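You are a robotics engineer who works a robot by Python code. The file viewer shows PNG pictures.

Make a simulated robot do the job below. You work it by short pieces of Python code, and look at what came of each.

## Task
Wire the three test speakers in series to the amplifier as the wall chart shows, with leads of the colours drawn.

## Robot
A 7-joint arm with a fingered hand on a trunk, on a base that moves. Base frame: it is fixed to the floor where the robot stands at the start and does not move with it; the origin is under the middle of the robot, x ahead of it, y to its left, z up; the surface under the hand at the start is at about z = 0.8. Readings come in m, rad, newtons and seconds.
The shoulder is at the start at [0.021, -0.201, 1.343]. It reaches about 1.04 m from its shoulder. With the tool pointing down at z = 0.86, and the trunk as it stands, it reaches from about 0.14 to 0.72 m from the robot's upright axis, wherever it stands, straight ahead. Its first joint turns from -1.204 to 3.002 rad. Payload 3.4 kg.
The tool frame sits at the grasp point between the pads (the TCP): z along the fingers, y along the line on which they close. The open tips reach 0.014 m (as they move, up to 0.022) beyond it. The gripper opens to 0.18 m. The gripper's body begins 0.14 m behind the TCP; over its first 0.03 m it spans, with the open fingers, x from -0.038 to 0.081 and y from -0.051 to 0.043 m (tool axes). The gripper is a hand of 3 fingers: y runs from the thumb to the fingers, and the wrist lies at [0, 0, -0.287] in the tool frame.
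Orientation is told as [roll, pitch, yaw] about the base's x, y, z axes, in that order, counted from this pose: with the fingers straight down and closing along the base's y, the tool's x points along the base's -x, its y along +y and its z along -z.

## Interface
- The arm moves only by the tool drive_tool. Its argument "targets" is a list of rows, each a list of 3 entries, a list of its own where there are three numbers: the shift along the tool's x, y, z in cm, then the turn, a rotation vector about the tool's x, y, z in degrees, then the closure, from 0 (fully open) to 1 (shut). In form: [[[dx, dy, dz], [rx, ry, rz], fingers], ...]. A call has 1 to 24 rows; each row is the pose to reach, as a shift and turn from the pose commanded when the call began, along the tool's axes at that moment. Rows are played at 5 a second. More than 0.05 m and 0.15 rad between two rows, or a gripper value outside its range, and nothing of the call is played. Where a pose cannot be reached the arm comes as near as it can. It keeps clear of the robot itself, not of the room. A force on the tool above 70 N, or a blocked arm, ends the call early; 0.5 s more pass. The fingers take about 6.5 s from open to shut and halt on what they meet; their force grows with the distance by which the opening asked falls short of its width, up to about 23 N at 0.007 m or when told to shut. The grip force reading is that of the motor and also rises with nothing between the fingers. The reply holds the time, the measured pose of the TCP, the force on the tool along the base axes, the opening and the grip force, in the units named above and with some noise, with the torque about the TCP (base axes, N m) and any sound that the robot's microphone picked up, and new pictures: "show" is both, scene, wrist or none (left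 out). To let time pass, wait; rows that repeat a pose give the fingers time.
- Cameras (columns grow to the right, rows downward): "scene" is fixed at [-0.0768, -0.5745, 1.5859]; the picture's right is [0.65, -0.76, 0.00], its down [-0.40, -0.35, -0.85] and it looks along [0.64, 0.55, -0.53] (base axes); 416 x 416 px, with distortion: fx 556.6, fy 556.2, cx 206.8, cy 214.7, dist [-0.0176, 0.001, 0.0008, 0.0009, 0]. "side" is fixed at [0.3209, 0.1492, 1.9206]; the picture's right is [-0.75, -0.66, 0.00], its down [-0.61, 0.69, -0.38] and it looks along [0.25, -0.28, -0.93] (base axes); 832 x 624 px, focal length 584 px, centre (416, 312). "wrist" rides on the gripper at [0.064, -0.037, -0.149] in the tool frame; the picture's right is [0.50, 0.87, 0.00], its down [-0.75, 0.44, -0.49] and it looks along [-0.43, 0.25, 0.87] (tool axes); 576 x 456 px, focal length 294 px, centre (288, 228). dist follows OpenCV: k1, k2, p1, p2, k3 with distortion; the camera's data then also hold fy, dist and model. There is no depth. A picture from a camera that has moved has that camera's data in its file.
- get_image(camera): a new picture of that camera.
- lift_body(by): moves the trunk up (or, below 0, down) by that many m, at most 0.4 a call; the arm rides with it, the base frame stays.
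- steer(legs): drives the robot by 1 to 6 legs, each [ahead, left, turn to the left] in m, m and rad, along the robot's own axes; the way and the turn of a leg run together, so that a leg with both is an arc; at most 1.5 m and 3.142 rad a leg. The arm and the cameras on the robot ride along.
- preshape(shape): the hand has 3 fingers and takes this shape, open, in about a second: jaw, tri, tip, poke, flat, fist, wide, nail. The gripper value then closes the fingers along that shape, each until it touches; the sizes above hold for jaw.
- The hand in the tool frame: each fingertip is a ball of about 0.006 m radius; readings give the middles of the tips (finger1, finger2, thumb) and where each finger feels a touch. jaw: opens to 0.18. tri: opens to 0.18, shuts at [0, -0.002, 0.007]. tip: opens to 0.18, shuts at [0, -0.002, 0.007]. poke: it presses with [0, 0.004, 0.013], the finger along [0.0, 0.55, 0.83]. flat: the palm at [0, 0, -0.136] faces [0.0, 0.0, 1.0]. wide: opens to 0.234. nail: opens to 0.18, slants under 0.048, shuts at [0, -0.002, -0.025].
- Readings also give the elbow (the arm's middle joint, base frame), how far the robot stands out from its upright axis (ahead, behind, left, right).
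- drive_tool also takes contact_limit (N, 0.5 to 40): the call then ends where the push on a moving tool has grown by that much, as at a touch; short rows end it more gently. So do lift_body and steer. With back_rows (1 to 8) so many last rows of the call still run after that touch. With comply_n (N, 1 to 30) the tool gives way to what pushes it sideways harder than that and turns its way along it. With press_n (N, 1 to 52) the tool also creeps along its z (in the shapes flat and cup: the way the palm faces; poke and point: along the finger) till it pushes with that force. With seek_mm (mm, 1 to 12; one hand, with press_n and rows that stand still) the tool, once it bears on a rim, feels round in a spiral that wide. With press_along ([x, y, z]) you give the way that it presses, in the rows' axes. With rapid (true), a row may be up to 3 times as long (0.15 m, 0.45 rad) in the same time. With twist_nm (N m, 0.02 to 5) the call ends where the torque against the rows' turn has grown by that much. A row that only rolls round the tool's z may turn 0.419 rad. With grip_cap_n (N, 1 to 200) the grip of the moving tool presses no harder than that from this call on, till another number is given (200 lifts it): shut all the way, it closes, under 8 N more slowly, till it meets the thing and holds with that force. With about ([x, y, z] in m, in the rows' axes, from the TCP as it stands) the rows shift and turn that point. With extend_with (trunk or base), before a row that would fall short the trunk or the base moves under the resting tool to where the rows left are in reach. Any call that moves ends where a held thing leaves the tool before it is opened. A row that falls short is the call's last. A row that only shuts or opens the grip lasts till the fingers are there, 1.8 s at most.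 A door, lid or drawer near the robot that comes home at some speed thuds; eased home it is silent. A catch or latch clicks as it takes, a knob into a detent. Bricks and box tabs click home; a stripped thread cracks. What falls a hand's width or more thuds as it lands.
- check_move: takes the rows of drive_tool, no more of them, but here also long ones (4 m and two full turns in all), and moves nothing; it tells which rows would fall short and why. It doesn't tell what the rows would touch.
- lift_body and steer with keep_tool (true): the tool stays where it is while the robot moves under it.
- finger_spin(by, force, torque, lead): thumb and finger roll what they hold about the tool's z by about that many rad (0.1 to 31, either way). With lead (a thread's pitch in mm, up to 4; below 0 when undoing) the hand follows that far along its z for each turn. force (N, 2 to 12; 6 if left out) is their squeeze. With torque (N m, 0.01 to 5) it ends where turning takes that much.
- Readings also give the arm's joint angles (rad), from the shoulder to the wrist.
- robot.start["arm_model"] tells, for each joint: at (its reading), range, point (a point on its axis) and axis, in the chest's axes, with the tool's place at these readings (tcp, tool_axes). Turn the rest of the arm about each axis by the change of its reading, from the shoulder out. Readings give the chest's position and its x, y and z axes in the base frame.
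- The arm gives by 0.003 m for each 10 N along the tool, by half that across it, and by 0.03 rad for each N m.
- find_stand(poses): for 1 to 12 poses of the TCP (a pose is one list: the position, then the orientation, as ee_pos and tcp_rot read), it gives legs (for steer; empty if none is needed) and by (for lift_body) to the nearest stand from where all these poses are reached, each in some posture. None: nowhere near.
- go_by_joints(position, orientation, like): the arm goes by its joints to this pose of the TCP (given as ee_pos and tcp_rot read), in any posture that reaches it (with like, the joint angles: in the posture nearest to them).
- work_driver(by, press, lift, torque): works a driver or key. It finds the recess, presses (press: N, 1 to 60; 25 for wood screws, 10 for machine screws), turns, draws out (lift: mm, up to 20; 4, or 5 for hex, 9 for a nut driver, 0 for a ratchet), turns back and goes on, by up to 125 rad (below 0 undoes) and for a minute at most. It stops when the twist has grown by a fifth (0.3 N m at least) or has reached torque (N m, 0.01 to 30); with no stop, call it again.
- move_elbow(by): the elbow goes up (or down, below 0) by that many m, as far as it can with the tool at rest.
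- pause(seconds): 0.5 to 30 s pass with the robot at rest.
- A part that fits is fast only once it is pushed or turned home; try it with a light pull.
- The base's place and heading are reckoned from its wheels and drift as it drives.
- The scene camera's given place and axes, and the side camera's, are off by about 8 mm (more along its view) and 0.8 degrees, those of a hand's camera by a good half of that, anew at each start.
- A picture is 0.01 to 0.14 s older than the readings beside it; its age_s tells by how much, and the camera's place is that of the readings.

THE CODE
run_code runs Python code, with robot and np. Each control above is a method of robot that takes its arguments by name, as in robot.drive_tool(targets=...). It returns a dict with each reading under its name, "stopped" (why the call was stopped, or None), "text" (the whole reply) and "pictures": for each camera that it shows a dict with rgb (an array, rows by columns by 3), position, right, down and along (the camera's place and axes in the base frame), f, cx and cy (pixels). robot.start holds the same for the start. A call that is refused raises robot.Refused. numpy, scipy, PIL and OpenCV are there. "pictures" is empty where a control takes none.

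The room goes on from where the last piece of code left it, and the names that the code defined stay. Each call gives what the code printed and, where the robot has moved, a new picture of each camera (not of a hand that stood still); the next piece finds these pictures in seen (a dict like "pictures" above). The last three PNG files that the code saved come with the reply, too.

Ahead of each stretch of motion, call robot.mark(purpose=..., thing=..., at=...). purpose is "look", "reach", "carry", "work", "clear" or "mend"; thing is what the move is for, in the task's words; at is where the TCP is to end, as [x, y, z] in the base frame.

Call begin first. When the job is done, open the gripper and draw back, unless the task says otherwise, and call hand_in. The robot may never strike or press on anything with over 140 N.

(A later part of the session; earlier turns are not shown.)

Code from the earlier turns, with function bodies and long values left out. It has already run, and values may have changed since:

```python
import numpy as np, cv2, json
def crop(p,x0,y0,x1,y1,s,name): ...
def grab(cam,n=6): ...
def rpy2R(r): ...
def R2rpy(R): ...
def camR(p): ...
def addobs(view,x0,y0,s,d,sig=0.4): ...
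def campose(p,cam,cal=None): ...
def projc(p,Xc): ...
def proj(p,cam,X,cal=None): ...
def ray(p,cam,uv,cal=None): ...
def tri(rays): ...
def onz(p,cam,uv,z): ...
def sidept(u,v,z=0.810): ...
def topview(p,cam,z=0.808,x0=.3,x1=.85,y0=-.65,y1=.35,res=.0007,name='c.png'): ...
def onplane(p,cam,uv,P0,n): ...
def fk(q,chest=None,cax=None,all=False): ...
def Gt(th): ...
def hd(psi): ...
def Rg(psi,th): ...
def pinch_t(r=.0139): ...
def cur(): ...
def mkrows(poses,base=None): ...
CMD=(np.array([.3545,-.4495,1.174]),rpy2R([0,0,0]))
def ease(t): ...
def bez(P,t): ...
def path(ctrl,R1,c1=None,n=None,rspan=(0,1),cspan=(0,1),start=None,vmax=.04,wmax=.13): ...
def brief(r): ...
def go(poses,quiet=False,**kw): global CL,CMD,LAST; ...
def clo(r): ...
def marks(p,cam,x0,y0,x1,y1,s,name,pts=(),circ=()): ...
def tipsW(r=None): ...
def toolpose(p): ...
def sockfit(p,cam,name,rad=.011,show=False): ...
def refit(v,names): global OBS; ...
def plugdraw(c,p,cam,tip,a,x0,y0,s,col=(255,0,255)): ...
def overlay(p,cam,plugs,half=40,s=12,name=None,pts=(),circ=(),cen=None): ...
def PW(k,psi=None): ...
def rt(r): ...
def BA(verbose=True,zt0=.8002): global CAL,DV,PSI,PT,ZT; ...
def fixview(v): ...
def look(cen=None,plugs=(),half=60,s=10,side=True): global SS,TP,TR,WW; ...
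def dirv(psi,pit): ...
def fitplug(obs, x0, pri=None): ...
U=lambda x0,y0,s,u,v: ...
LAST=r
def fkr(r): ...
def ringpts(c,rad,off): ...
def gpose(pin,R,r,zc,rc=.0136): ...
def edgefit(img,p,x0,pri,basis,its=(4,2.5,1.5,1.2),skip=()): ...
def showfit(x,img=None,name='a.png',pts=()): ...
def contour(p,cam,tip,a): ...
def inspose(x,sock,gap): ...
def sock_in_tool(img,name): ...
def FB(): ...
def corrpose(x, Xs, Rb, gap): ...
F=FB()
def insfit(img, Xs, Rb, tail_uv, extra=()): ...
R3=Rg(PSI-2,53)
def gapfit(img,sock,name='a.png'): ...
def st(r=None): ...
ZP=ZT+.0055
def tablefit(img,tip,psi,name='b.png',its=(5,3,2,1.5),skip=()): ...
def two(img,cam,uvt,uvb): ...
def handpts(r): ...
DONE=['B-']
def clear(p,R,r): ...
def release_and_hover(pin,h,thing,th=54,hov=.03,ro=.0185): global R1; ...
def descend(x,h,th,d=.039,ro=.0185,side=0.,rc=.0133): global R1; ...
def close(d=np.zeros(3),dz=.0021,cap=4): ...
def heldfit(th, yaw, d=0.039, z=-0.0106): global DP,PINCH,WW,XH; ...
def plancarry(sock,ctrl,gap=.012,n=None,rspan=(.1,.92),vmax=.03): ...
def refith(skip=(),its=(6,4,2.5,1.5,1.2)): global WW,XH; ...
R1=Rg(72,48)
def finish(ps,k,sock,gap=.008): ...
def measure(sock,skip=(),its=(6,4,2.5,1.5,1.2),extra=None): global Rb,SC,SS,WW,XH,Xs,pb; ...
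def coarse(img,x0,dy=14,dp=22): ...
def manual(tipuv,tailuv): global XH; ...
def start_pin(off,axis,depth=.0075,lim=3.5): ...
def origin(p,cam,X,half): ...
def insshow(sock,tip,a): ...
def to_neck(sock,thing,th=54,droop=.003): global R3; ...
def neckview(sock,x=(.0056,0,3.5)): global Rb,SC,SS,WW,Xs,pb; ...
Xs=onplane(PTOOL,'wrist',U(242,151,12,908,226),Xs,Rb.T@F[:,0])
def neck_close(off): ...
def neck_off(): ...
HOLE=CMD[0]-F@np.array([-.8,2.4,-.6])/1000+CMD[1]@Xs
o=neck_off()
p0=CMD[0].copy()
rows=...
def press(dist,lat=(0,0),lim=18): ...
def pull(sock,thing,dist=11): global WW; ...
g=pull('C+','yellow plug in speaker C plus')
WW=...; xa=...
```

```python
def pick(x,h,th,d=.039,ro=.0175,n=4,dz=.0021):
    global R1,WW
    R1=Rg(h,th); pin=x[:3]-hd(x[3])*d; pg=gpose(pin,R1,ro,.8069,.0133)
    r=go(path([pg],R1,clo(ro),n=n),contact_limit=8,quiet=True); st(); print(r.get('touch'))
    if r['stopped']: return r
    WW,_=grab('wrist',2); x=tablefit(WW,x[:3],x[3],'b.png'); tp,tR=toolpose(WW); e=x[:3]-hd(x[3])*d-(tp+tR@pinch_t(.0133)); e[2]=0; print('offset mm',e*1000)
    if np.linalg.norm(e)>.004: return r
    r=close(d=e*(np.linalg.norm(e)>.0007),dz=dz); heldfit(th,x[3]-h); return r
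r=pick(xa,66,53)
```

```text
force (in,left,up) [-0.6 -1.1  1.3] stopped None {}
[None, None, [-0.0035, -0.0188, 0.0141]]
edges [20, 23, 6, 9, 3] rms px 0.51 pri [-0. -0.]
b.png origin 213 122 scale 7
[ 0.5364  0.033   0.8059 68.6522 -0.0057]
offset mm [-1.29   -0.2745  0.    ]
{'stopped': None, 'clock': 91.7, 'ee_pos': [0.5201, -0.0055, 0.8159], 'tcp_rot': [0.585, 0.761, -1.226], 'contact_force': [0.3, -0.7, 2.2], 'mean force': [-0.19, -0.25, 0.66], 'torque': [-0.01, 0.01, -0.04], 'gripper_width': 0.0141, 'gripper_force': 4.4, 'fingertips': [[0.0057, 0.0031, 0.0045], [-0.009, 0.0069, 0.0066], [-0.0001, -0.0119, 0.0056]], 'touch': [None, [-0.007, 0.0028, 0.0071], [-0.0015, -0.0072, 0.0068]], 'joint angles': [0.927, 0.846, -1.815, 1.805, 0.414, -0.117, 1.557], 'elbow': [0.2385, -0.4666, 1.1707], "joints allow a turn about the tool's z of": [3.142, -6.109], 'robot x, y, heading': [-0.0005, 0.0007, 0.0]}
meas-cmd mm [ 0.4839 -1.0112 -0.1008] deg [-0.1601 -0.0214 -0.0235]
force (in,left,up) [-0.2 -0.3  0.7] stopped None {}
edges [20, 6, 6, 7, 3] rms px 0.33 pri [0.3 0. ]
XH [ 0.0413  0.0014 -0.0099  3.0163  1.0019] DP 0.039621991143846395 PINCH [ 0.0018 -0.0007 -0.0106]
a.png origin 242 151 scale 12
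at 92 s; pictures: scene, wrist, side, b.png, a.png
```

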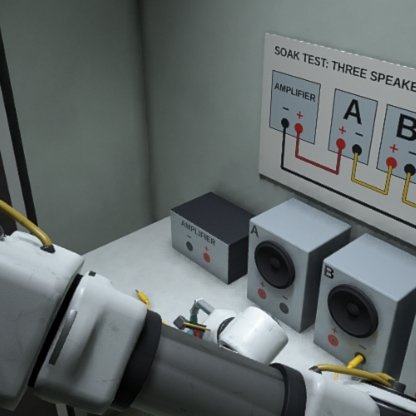

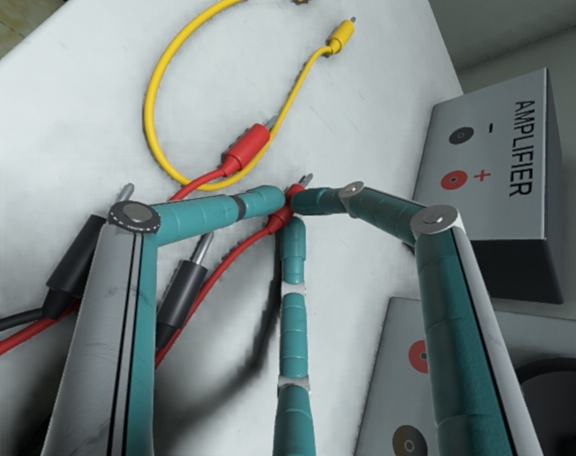

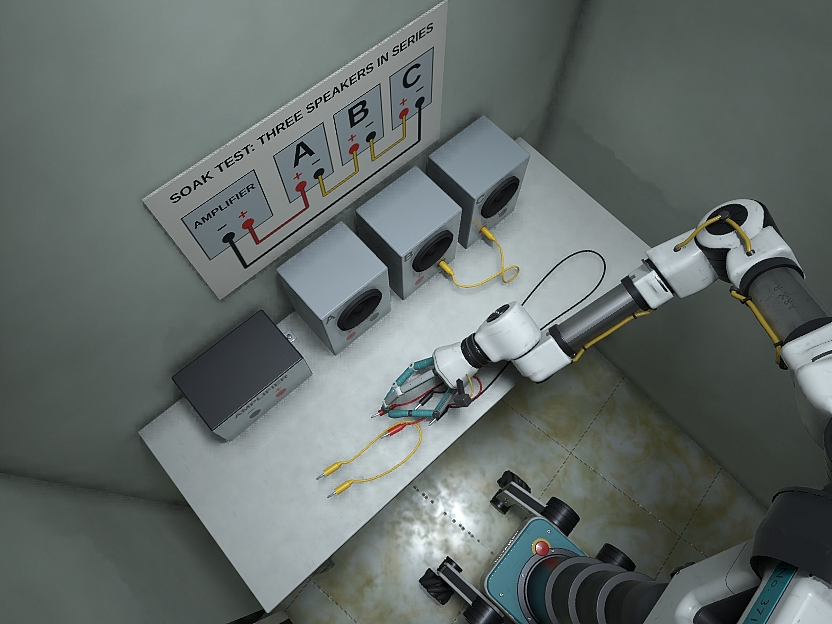

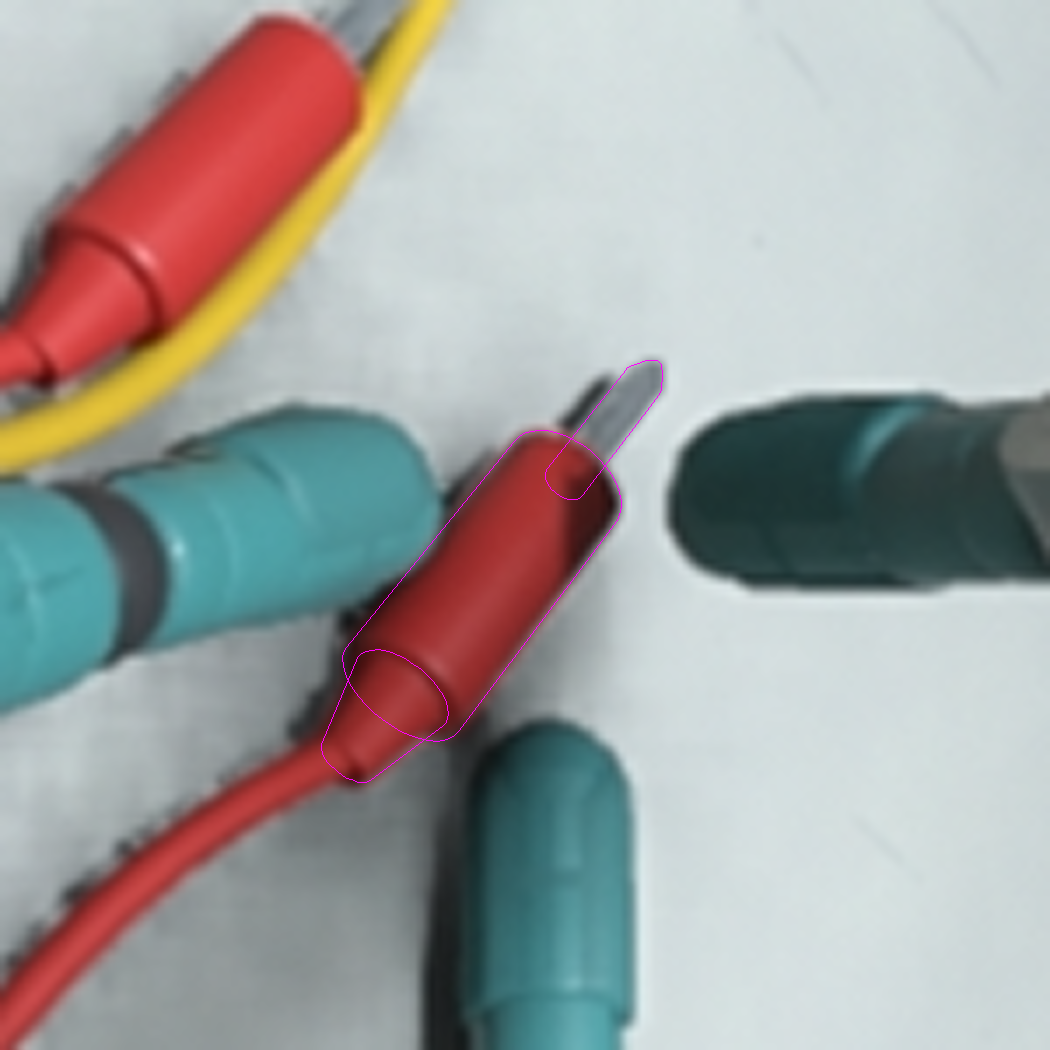

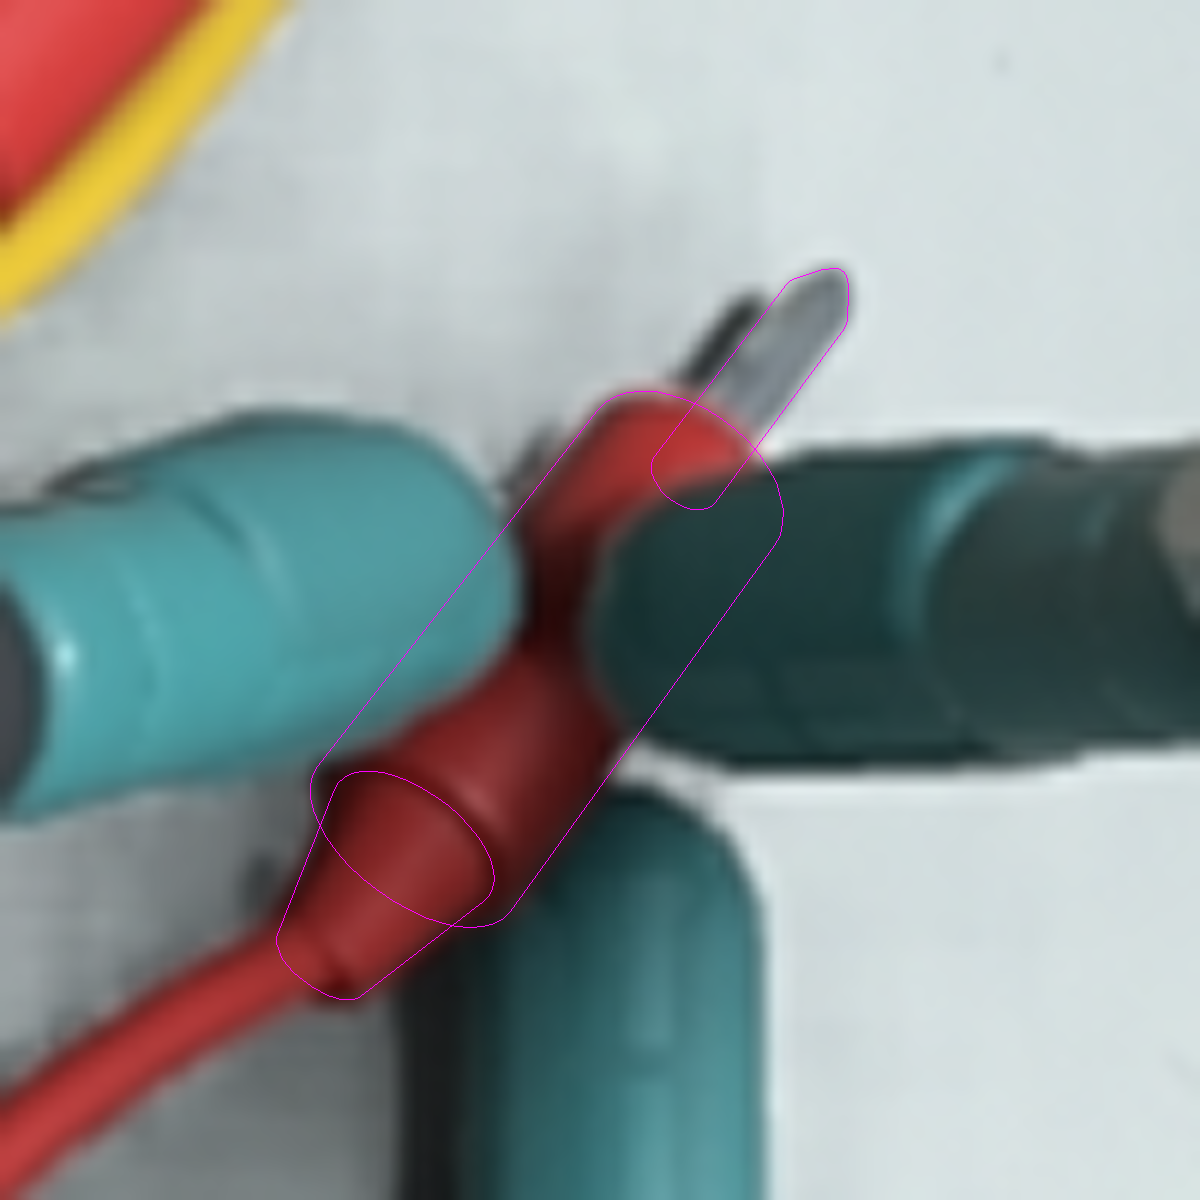

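```python
ps=plancarry('A+',[],gap=.007,n=20,rspan=(.12,.95))
robot.mark(purpose='carry',thing='red lead, first plug to speaker A plus',at=ps[-1][0].tolist())
r=go(ps)
def enh(name='c.png'):
    c=WW['f32'][156:206,287:337]; c=np.clip((c-np.median(c,(0,1)))*4+128,0,255).astype(np.uint8); crop(c,0,0,50,50,16,name)
if not r['stopped']: measure('A+'); enh()
```

```text
20 rows; least room {'box': 18, 'B-': 182, 'C+': 235} pin gap 0.007
{'stopped': None, 'clock': 96.2, 'ee_pos': [0.6226, -0.0477, 0.8492], 'tcp_rot': [0.589, 0.764, -2.55], 'contact_force': [-0.1, -0.1, -0.6], 'torque': [0.0, 0.02, 0.02], 'gripper_width': 0.0134, 'gripper_force': 3.4, 'fingertips': [[0.0057, 0.0031, 0.0045], [-0.0107, 0.0069, 0.0069], [0.0003, -0.0124, 0.0072]], 'touch': [None, [-0.0088, 0.0025, 0.0069], [-0.0026, -0.008, 0.0072]], 'joint angles': [0.346, 0.281, -1.049, 1.662, -0.456, -1.29, 2.367], 'elbow': [0.1622, -0.2779, 0.9916], "joints allow a turn about the tool's z of": [1.047, -6.283], 'robot x, y, heading': [-0.0005, 0.0007, 0.0]}
meas-cmd mm [ 0.9858  1.2399 -0.1071] deg [-0.1015 -0.087  -0.3439]
edges [12, 9, 6, 6, 3] rms px 0.31 pri [-0.5  0.6 -0.5]
[ 0.0407  0.0023 -0.0088  3.6431  2.8911]
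A+ disc r 0.01192 inl 84 vs map mm [ 0.   0.3 -0.4]
hole - tip (in, left, up) mm [ 6.7578 -0.8308 -1.2967] axis [0.9994 0.0088 0.0337]
a.png origin 242 151 scale 12
at 96 s; pictures: scene, wrist, side, a.png, b.png, c.png
```

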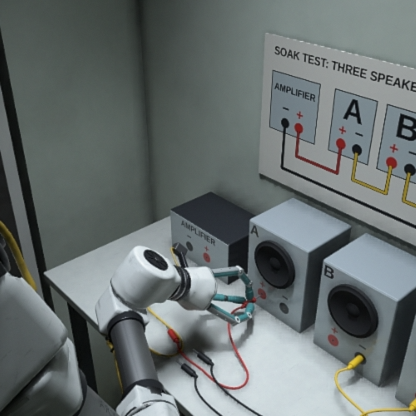

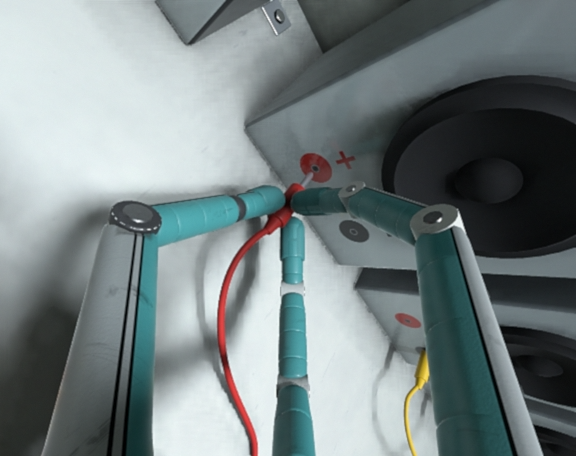

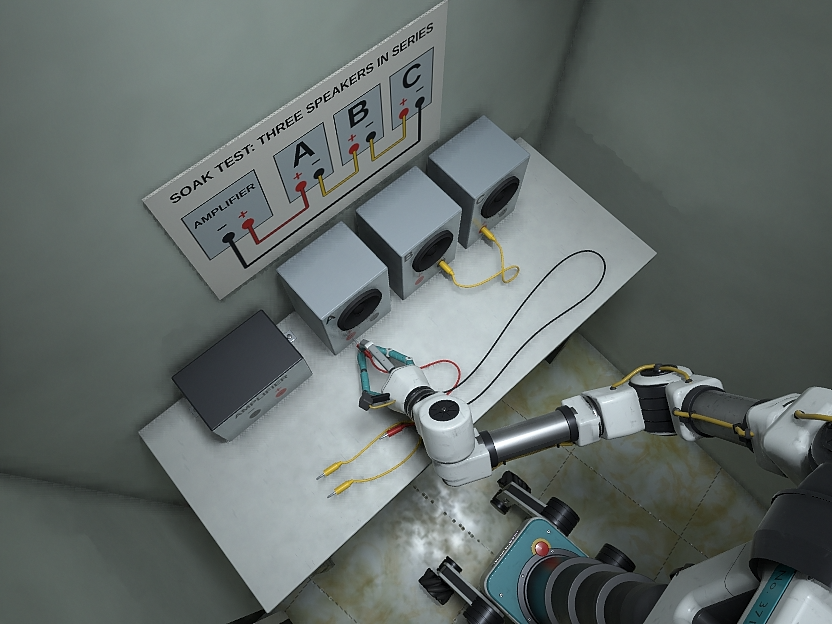

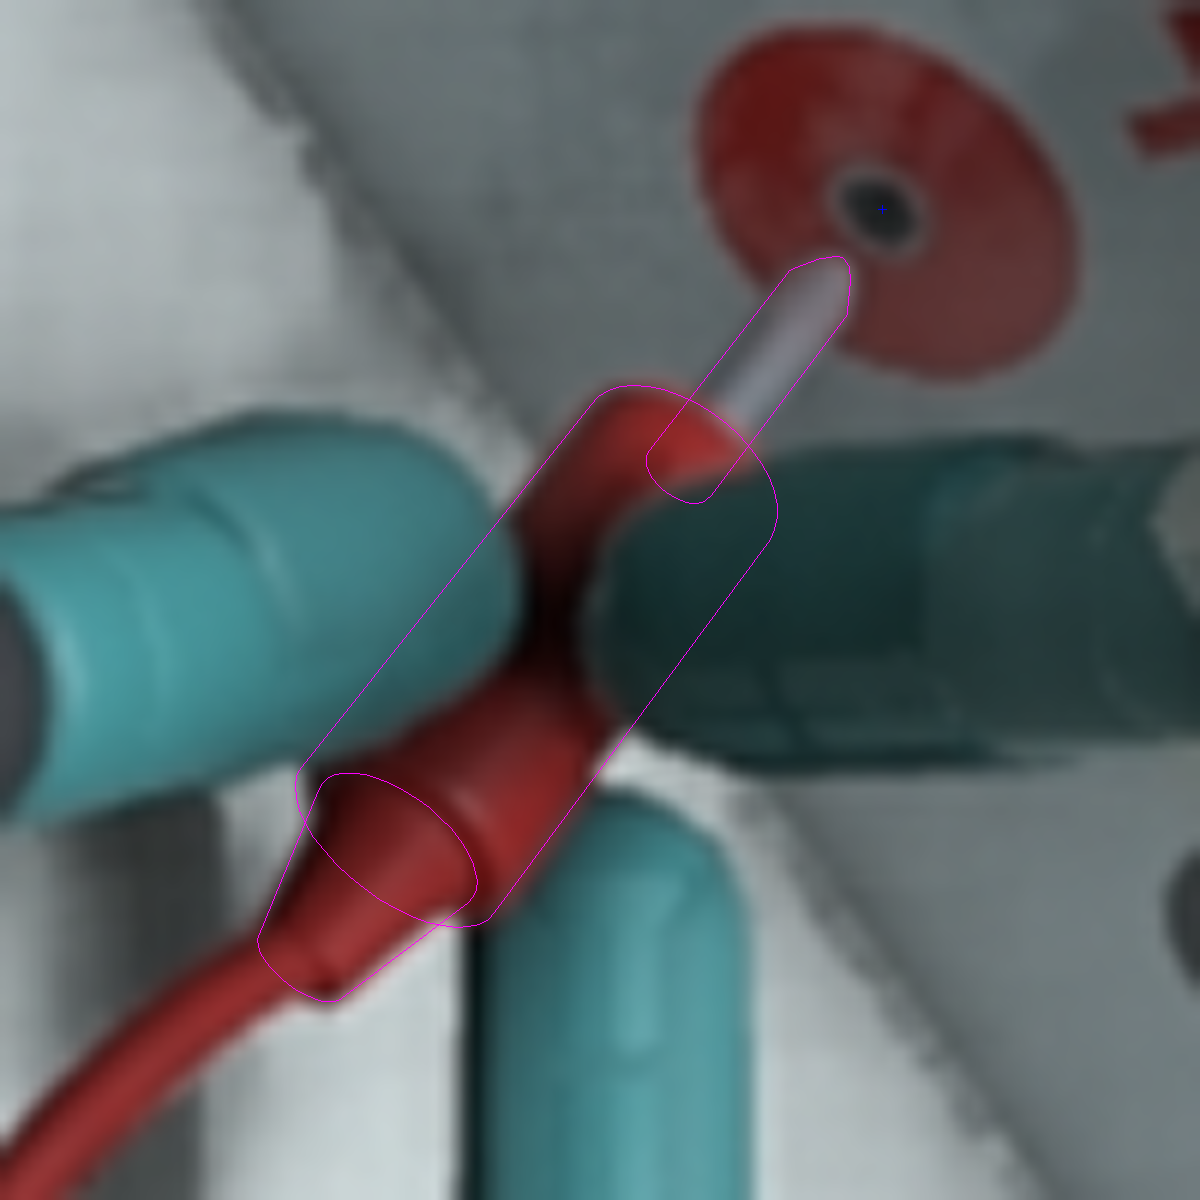

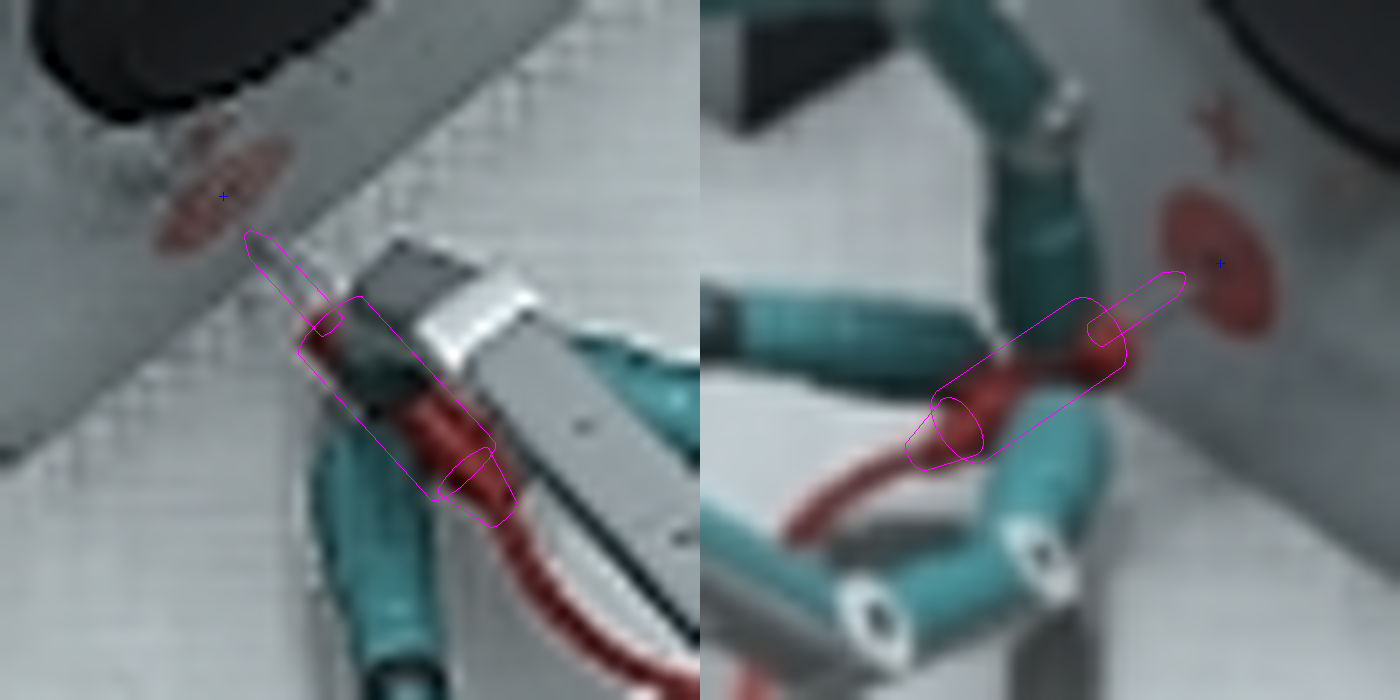

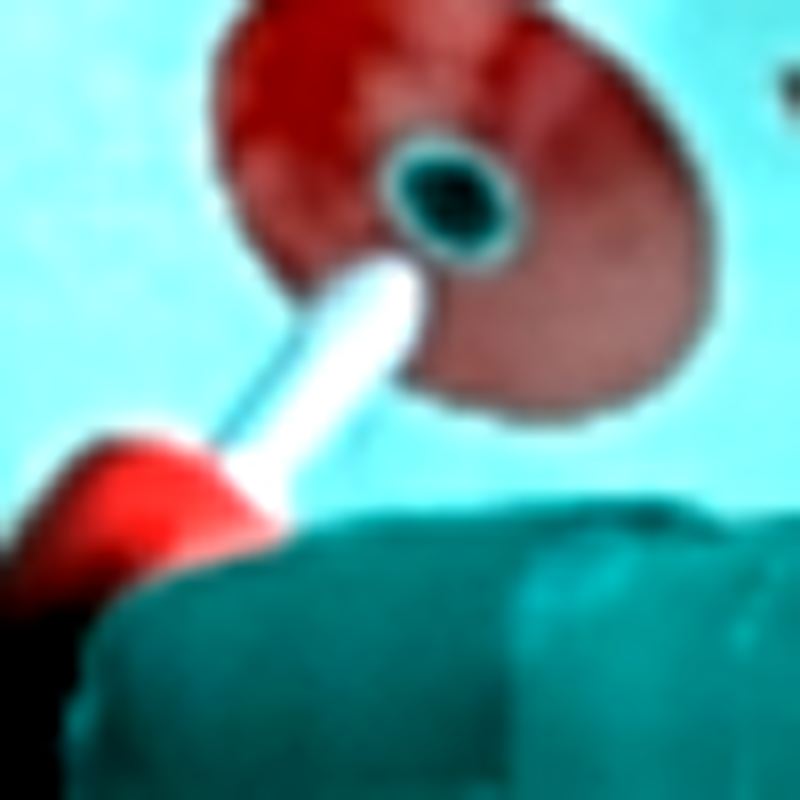

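```python
import inspect
measure('A+')
```

```text
edges [11, 10, 6, 6, 3] rms px 0.31 pri [-0.6  0.6 -0.4]
[ 0.0407  0.0024 -0.0088  3.6986  2.7963]
A+ disc r 0.01192 inl 84 vs map mm [ 0.   0.3 -0.4]
hole - tip (in, left, up) mm [ 6.776  -0.8835 -1.2869] axis [0.9994 0.0098 0.0321]
a.png origin 242 151 scale 12
at 96 s; pictures: a.png, b.png
```

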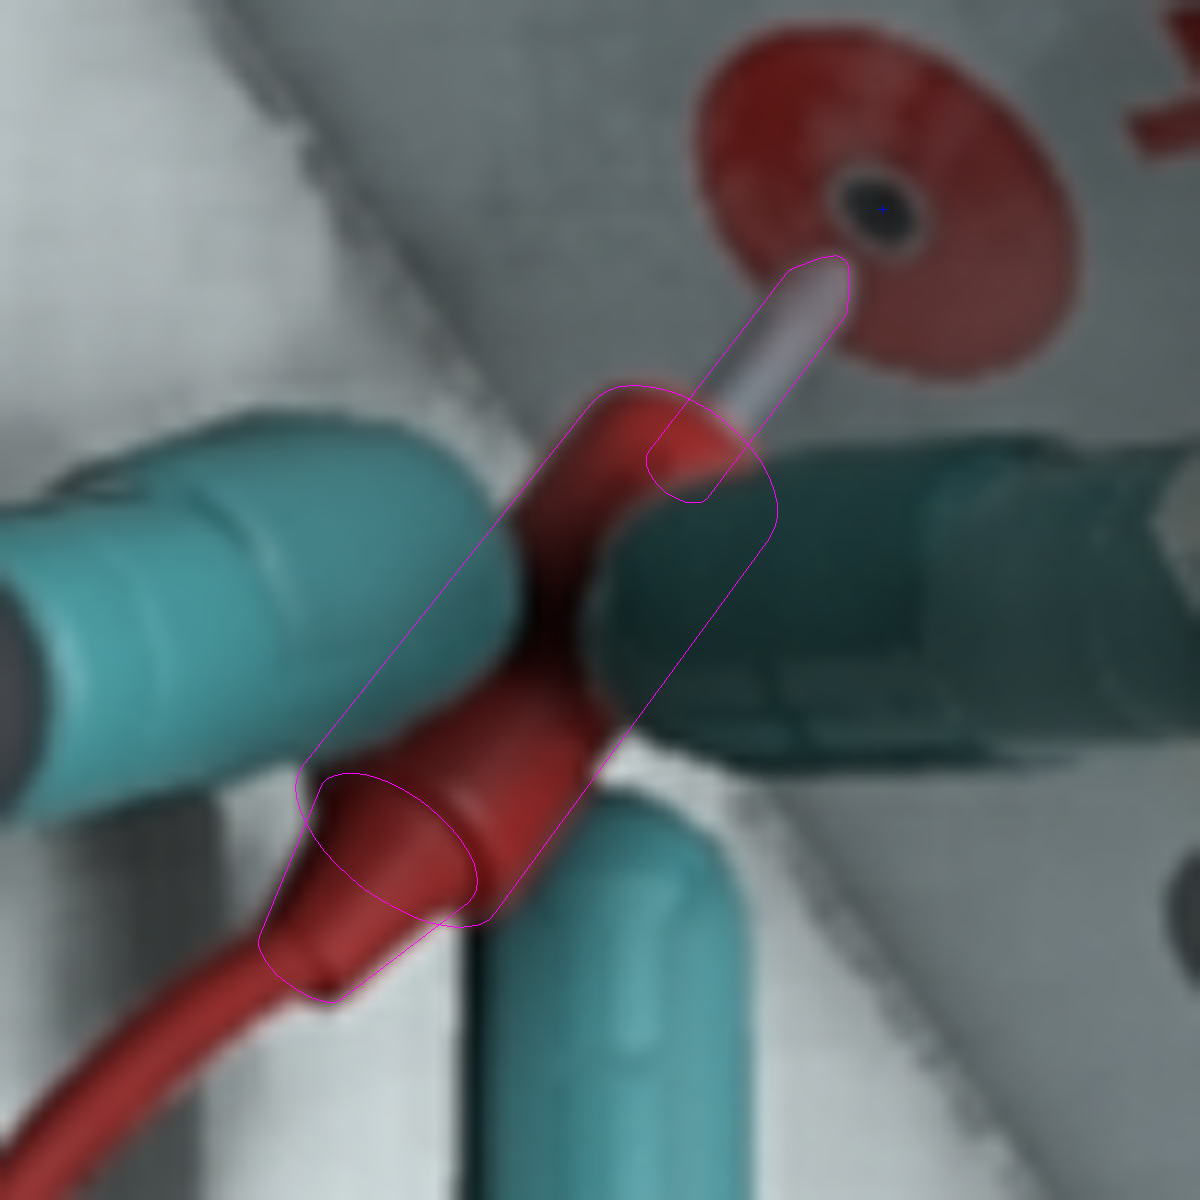

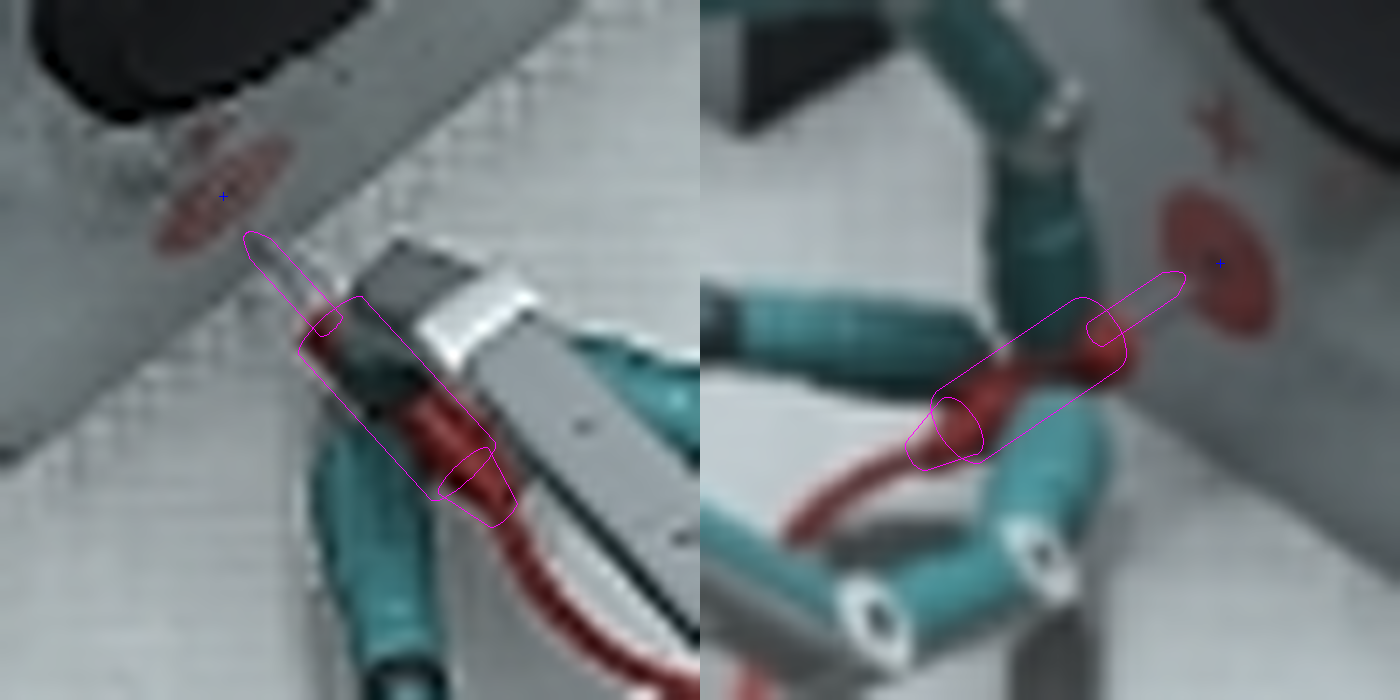

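```python
robot.mark(purpose='work',thing='red lead plug into speaker A + socket',at=list(map(float,CMD[0]+F@np.array([.0136,-.0006,-.001]))))
r=start_pin([6.6,-0.65,-1.1],[0.009,0.03],depth=.007)
measure('A+',skip=(4,))
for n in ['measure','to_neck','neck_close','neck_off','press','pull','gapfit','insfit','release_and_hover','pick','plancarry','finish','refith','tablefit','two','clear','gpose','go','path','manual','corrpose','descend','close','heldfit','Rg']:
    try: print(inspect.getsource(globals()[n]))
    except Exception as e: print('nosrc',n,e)
```

```text
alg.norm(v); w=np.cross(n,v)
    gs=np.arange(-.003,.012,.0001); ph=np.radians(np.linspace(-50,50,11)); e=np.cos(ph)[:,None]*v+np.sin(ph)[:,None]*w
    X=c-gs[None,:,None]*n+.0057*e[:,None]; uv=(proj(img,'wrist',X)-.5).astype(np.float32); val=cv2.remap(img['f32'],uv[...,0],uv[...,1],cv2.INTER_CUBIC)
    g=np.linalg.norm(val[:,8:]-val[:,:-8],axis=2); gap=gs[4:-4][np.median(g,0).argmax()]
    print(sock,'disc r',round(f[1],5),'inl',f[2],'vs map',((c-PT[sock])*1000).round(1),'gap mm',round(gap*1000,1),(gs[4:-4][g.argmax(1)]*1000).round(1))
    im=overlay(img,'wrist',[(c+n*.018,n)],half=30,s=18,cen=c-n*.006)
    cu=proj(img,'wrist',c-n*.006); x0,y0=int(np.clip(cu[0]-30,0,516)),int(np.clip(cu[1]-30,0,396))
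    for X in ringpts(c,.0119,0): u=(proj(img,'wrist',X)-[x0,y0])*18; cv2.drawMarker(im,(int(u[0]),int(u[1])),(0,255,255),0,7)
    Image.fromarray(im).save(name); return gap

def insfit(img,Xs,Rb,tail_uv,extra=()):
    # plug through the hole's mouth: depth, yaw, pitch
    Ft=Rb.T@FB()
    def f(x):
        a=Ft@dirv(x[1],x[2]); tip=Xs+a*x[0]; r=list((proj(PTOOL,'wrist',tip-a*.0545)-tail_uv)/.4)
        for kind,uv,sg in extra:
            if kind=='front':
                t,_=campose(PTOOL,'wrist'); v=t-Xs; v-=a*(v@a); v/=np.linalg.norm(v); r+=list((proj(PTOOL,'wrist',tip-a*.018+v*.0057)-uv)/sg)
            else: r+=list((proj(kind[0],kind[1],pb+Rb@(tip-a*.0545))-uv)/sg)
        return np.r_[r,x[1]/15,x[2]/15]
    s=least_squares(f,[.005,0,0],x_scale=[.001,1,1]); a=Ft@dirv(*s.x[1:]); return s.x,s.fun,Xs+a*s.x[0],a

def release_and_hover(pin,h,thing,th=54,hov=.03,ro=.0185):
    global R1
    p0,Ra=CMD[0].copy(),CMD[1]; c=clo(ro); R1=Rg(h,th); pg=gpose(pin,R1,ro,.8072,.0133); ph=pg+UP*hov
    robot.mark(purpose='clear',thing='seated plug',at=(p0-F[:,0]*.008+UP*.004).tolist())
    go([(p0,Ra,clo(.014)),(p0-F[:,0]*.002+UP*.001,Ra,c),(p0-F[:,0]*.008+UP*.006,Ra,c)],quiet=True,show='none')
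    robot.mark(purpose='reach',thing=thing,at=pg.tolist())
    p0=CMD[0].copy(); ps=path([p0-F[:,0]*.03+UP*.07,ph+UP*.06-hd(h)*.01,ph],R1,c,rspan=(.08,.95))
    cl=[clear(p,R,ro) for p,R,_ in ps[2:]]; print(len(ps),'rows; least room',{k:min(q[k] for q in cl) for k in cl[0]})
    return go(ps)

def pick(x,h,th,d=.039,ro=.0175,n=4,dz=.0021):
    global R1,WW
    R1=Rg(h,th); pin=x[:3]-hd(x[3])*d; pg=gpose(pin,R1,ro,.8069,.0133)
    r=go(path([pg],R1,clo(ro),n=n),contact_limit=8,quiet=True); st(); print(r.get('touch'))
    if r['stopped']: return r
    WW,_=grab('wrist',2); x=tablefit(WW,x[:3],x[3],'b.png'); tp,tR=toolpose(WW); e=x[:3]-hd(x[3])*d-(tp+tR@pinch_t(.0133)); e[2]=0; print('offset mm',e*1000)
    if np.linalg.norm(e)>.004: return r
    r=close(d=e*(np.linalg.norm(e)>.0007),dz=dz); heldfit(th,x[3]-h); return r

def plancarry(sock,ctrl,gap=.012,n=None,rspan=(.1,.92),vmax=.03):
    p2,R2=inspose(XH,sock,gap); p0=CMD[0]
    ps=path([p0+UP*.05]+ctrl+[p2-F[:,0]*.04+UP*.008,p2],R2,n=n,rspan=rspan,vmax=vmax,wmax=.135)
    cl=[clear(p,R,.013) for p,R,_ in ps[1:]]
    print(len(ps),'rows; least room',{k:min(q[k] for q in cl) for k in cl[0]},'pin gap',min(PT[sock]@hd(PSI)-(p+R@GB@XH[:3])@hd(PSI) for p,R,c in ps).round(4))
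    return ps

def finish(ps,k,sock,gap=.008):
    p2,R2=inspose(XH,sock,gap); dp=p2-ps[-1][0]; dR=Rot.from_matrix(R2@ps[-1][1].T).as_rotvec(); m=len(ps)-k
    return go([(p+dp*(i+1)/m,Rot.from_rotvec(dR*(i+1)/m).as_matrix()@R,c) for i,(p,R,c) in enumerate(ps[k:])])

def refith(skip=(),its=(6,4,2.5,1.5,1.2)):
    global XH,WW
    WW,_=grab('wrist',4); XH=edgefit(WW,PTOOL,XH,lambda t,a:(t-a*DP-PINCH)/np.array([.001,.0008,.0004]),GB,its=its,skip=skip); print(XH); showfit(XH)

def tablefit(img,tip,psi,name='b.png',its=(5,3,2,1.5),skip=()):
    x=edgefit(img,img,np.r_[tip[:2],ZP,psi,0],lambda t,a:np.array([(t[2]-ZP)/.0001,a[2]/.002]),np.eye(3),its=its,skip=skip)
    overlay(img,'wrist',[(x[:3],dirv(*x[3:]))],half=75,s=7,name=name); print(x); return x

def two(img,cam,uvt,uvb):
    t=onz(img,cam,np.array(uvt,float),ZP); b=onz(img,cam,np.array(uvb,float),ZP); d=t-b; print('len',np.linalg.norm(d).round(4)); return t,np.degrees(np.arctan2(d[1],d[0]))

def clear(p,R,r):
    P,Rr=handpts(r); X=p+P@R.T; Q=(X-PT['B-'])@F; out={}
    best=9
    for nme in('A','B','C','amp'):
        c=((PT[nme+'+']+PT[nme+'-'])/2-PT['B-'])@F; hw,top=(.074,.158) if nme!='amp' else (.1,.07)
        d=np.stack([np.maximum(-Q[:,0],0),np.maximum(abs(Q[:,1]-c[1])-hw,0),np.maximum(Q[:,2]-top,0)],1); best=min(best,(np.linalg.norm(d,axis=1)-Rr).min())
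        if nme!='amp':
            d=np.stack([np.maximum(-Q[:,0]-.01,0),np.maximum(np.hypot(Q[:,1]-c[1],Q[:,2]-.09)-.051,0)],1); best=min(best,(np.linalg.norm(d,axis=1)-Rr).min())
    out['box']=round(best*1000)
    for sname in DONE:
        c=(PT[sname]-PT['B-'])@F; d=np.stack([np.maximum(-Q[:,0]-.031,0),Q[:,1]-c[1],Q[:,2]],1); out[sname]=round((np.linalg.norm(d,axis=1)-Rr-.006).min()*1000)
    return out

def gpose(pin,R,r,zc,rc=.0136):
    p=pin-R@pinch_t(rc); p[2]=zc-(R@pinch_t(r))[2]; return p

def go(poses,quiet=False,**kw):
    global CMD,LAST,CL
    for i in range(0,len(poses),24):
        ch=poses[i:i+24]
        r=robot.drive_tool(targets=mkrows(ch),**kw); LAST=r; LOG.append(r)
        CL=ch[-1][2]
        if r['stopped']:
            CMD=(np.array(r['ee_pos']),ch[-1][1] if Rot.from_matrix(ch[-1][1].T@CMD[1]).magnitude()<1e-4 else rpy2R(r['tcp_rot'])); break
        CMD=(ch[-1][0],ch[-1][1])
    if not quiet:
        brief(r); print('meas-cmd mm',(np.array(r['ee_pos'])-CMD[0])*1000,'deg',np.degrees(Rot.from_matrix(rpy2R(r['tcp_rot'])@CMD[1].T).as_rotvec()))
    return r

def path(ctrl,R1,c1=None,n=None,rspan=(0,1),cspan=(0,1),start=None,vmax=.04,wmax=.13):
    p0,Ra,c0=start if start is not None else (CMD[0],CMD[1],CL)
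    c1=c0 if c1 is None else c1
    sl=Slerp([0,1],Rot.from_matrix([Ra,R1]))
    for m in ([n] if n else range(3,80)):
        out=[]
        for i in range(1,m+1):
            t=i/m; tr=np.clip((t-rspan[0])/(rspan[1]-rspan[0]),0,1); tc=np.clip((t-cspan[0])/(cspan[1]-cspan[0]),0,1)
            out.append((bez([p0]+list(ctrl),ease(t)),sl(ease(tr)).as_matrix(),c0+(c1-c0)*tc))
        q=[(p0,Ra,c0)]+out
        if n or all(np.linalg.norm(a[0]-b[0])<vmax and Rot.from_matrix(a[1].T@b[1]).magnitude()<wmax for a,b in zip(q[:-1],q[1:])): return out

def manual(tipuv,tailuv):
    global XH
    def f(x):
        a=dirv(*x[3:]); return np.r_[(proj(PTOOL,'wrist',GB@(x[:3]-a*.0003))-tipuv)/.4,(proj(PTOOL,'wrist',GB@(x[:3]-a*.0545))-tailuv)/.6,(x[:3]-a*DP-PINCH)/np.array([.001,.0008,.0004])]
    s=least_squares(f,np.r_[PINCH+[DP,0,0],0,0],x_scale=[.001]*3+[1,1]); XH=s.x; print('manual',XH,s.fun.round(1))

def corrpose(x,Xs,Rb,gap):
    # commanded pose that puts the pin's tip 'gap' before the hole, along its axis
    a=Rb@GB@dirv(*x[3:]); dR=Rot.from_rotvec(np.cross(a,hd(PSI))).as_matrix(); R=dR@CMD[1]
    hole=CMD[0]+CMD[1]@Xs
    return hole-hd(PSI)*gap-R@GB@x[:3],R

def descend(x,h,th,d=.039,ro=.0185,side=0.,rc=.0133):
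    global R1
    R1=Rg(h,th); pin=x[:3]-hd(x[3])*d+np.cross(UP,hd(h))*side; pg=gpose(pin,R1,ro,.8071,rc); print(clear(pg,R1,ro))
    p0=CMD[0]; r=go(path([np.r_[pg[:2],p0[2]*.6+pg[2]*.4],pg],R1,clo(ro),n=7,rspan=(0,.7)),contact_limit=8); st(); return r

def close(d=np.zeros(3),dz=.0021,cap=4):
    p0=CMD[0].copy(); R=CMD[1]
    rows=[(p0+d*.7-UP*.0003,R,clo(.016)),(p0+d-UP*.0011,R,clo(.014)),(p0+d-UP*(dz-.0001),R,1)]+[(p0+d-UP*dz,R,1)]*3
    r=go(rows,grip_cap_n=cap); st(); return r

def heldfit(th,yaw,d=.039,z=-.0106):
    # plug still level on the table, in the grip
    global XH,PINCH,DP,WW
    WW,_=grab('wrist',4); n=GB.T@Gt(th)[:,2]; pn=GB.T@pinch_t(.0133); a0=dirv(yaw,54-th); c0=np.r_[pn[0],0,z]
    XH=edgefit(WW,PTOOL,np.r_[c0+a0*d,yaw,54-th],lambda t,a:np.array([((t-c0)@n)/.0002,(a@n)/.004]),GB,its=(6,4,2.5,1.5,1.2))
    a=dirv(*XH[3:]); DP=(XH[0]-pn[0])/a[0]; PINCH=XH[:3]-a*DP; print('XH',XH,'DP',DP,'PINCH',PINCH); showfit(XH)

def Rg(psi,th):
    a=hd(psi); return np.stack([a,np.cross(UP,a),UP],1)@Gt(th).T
at 98 s; pictures: scene, wrist, side, a.png, b.png
```

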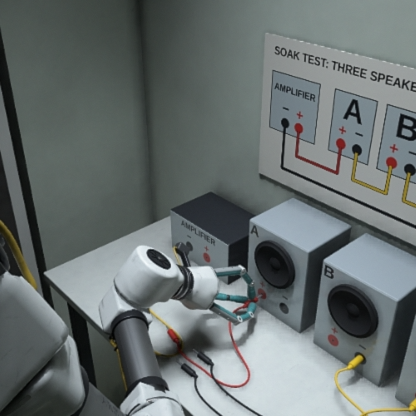

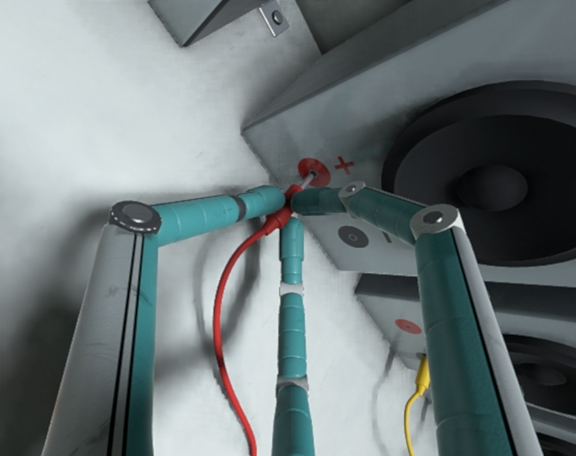

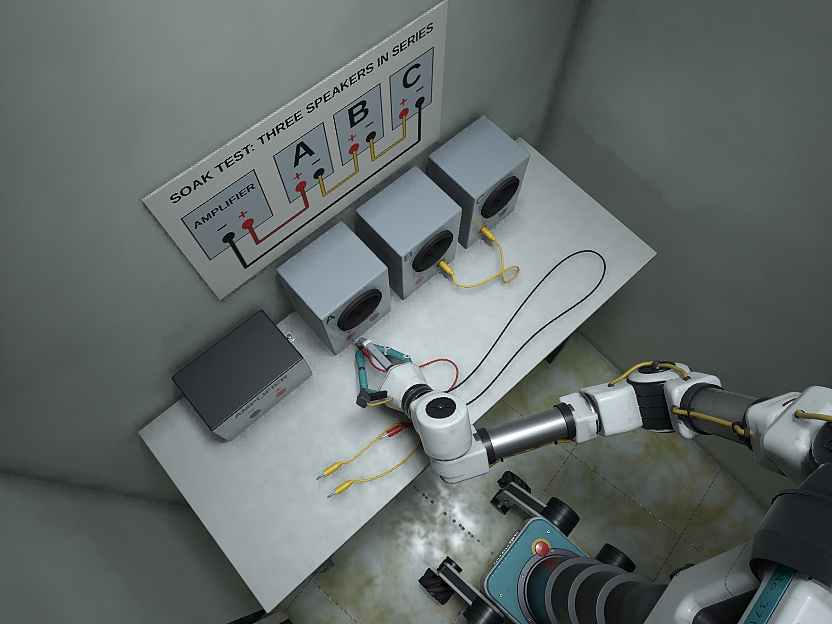

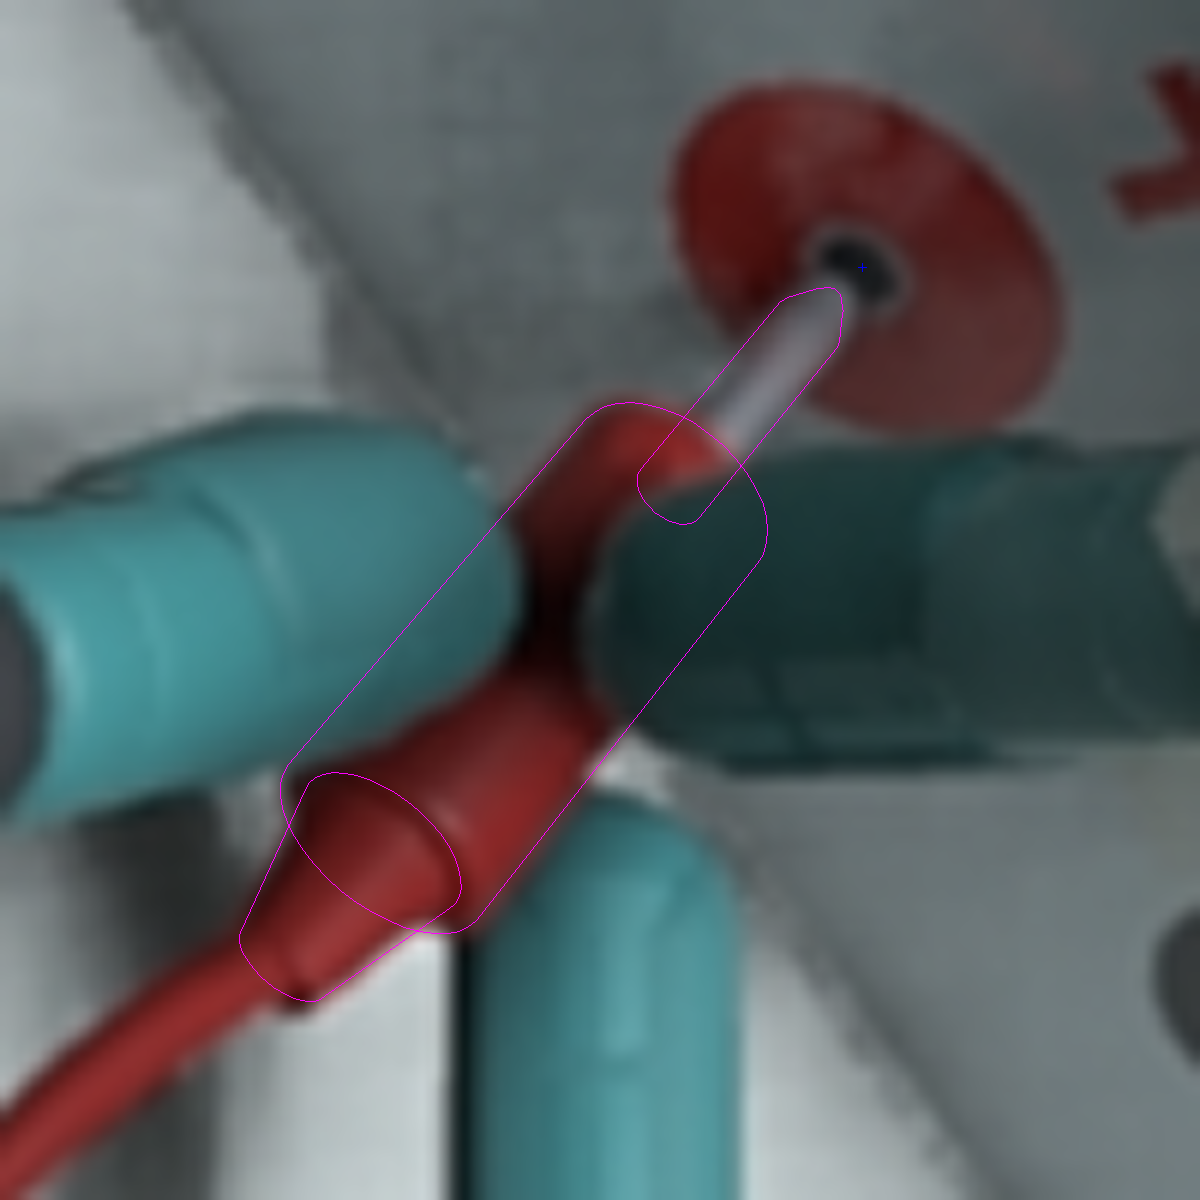

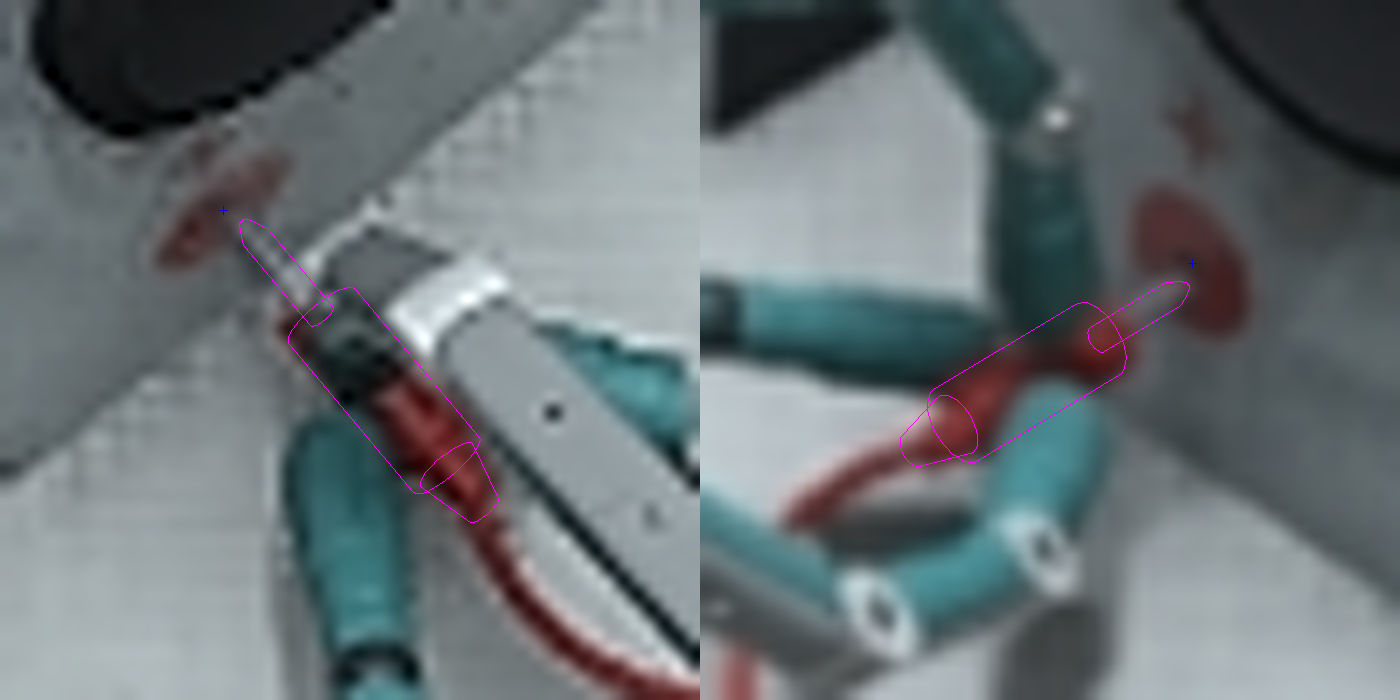

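```python
print(r['text'][:1500]); st(); print(CMD[0])
measure('A+'); enh()
```

```text
clock: 97.9
ee_pos: [0.6268, -0.0503, 0.8474]
tcp_rot: [0.587, 0.763, -2.548]
contact_force: [-1.9, -0.6, 0.2]
torque: [0.02, 0.03, 0.01]
gripper_width: 0.0134
gripper_force: 4.3
shape: jaw
fingertips: [[0.0057, 0.0031, 0.0045], [-0.0117, 0.0054, 0.0064], [0.0003, -0.0124, 0.0072]]
touch: [-, [-0.0089, 0.0021, 0.0073], [-0.0024, -0.0079, 0.0074]]
joint angles: [0.363, 0.283, -1.058, 1.642, -0.442, -1.281, 2.379]
elbow: [0.1695, -0.2828, 0.9944]
joints allow a turn about the tool's z of: [1.047, -6.283]
trunk travel left (down, up): [-0.449, 0.094]
robot x, y, heading: [-0.0005, 0.0007, 0.0]
stands out: [0.645, 0.256, 0.239, 0.362]
chest position: [0.0034, -0.0039, 1.3414]
chest axes: [[1.0, 0.0, -0.0066], [0.0, 1.0, 0.0026], [0.0066, -0.0026, 1.0]]
stopped in row 6: the force on the tool changed by as much as was asked; the commanded pose now lies on the row's line, as far along as the tool got
force (in,left,up) [-1.8 -0.8  0.2] stopped stopped in row 6: the force on the tool changed by as much as was asked; the commanded pose now lies on the row's line, as far along as the tool got {}
[ 0.6268 -0.0503  0.8474]
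edges [16, 9, 6, 6, 3] rms px 0.32 pri [-1.7  0.9 -1. ]
[ 0.0396  0.0016 -0.0085  2.1949  3.4907]
A+ disc r 0.0119 inl 73 vs map mm [-0.1 -1.3 -1.2]
hole - tip (in, left, up) mm [ 2.6603 -0.616  -0.3047] axis [ 0.9989 -0.0175  0.0435]
a.png origin 242 151 scale 12
at 98 s; pictures: a.png, b.png, c.png
```

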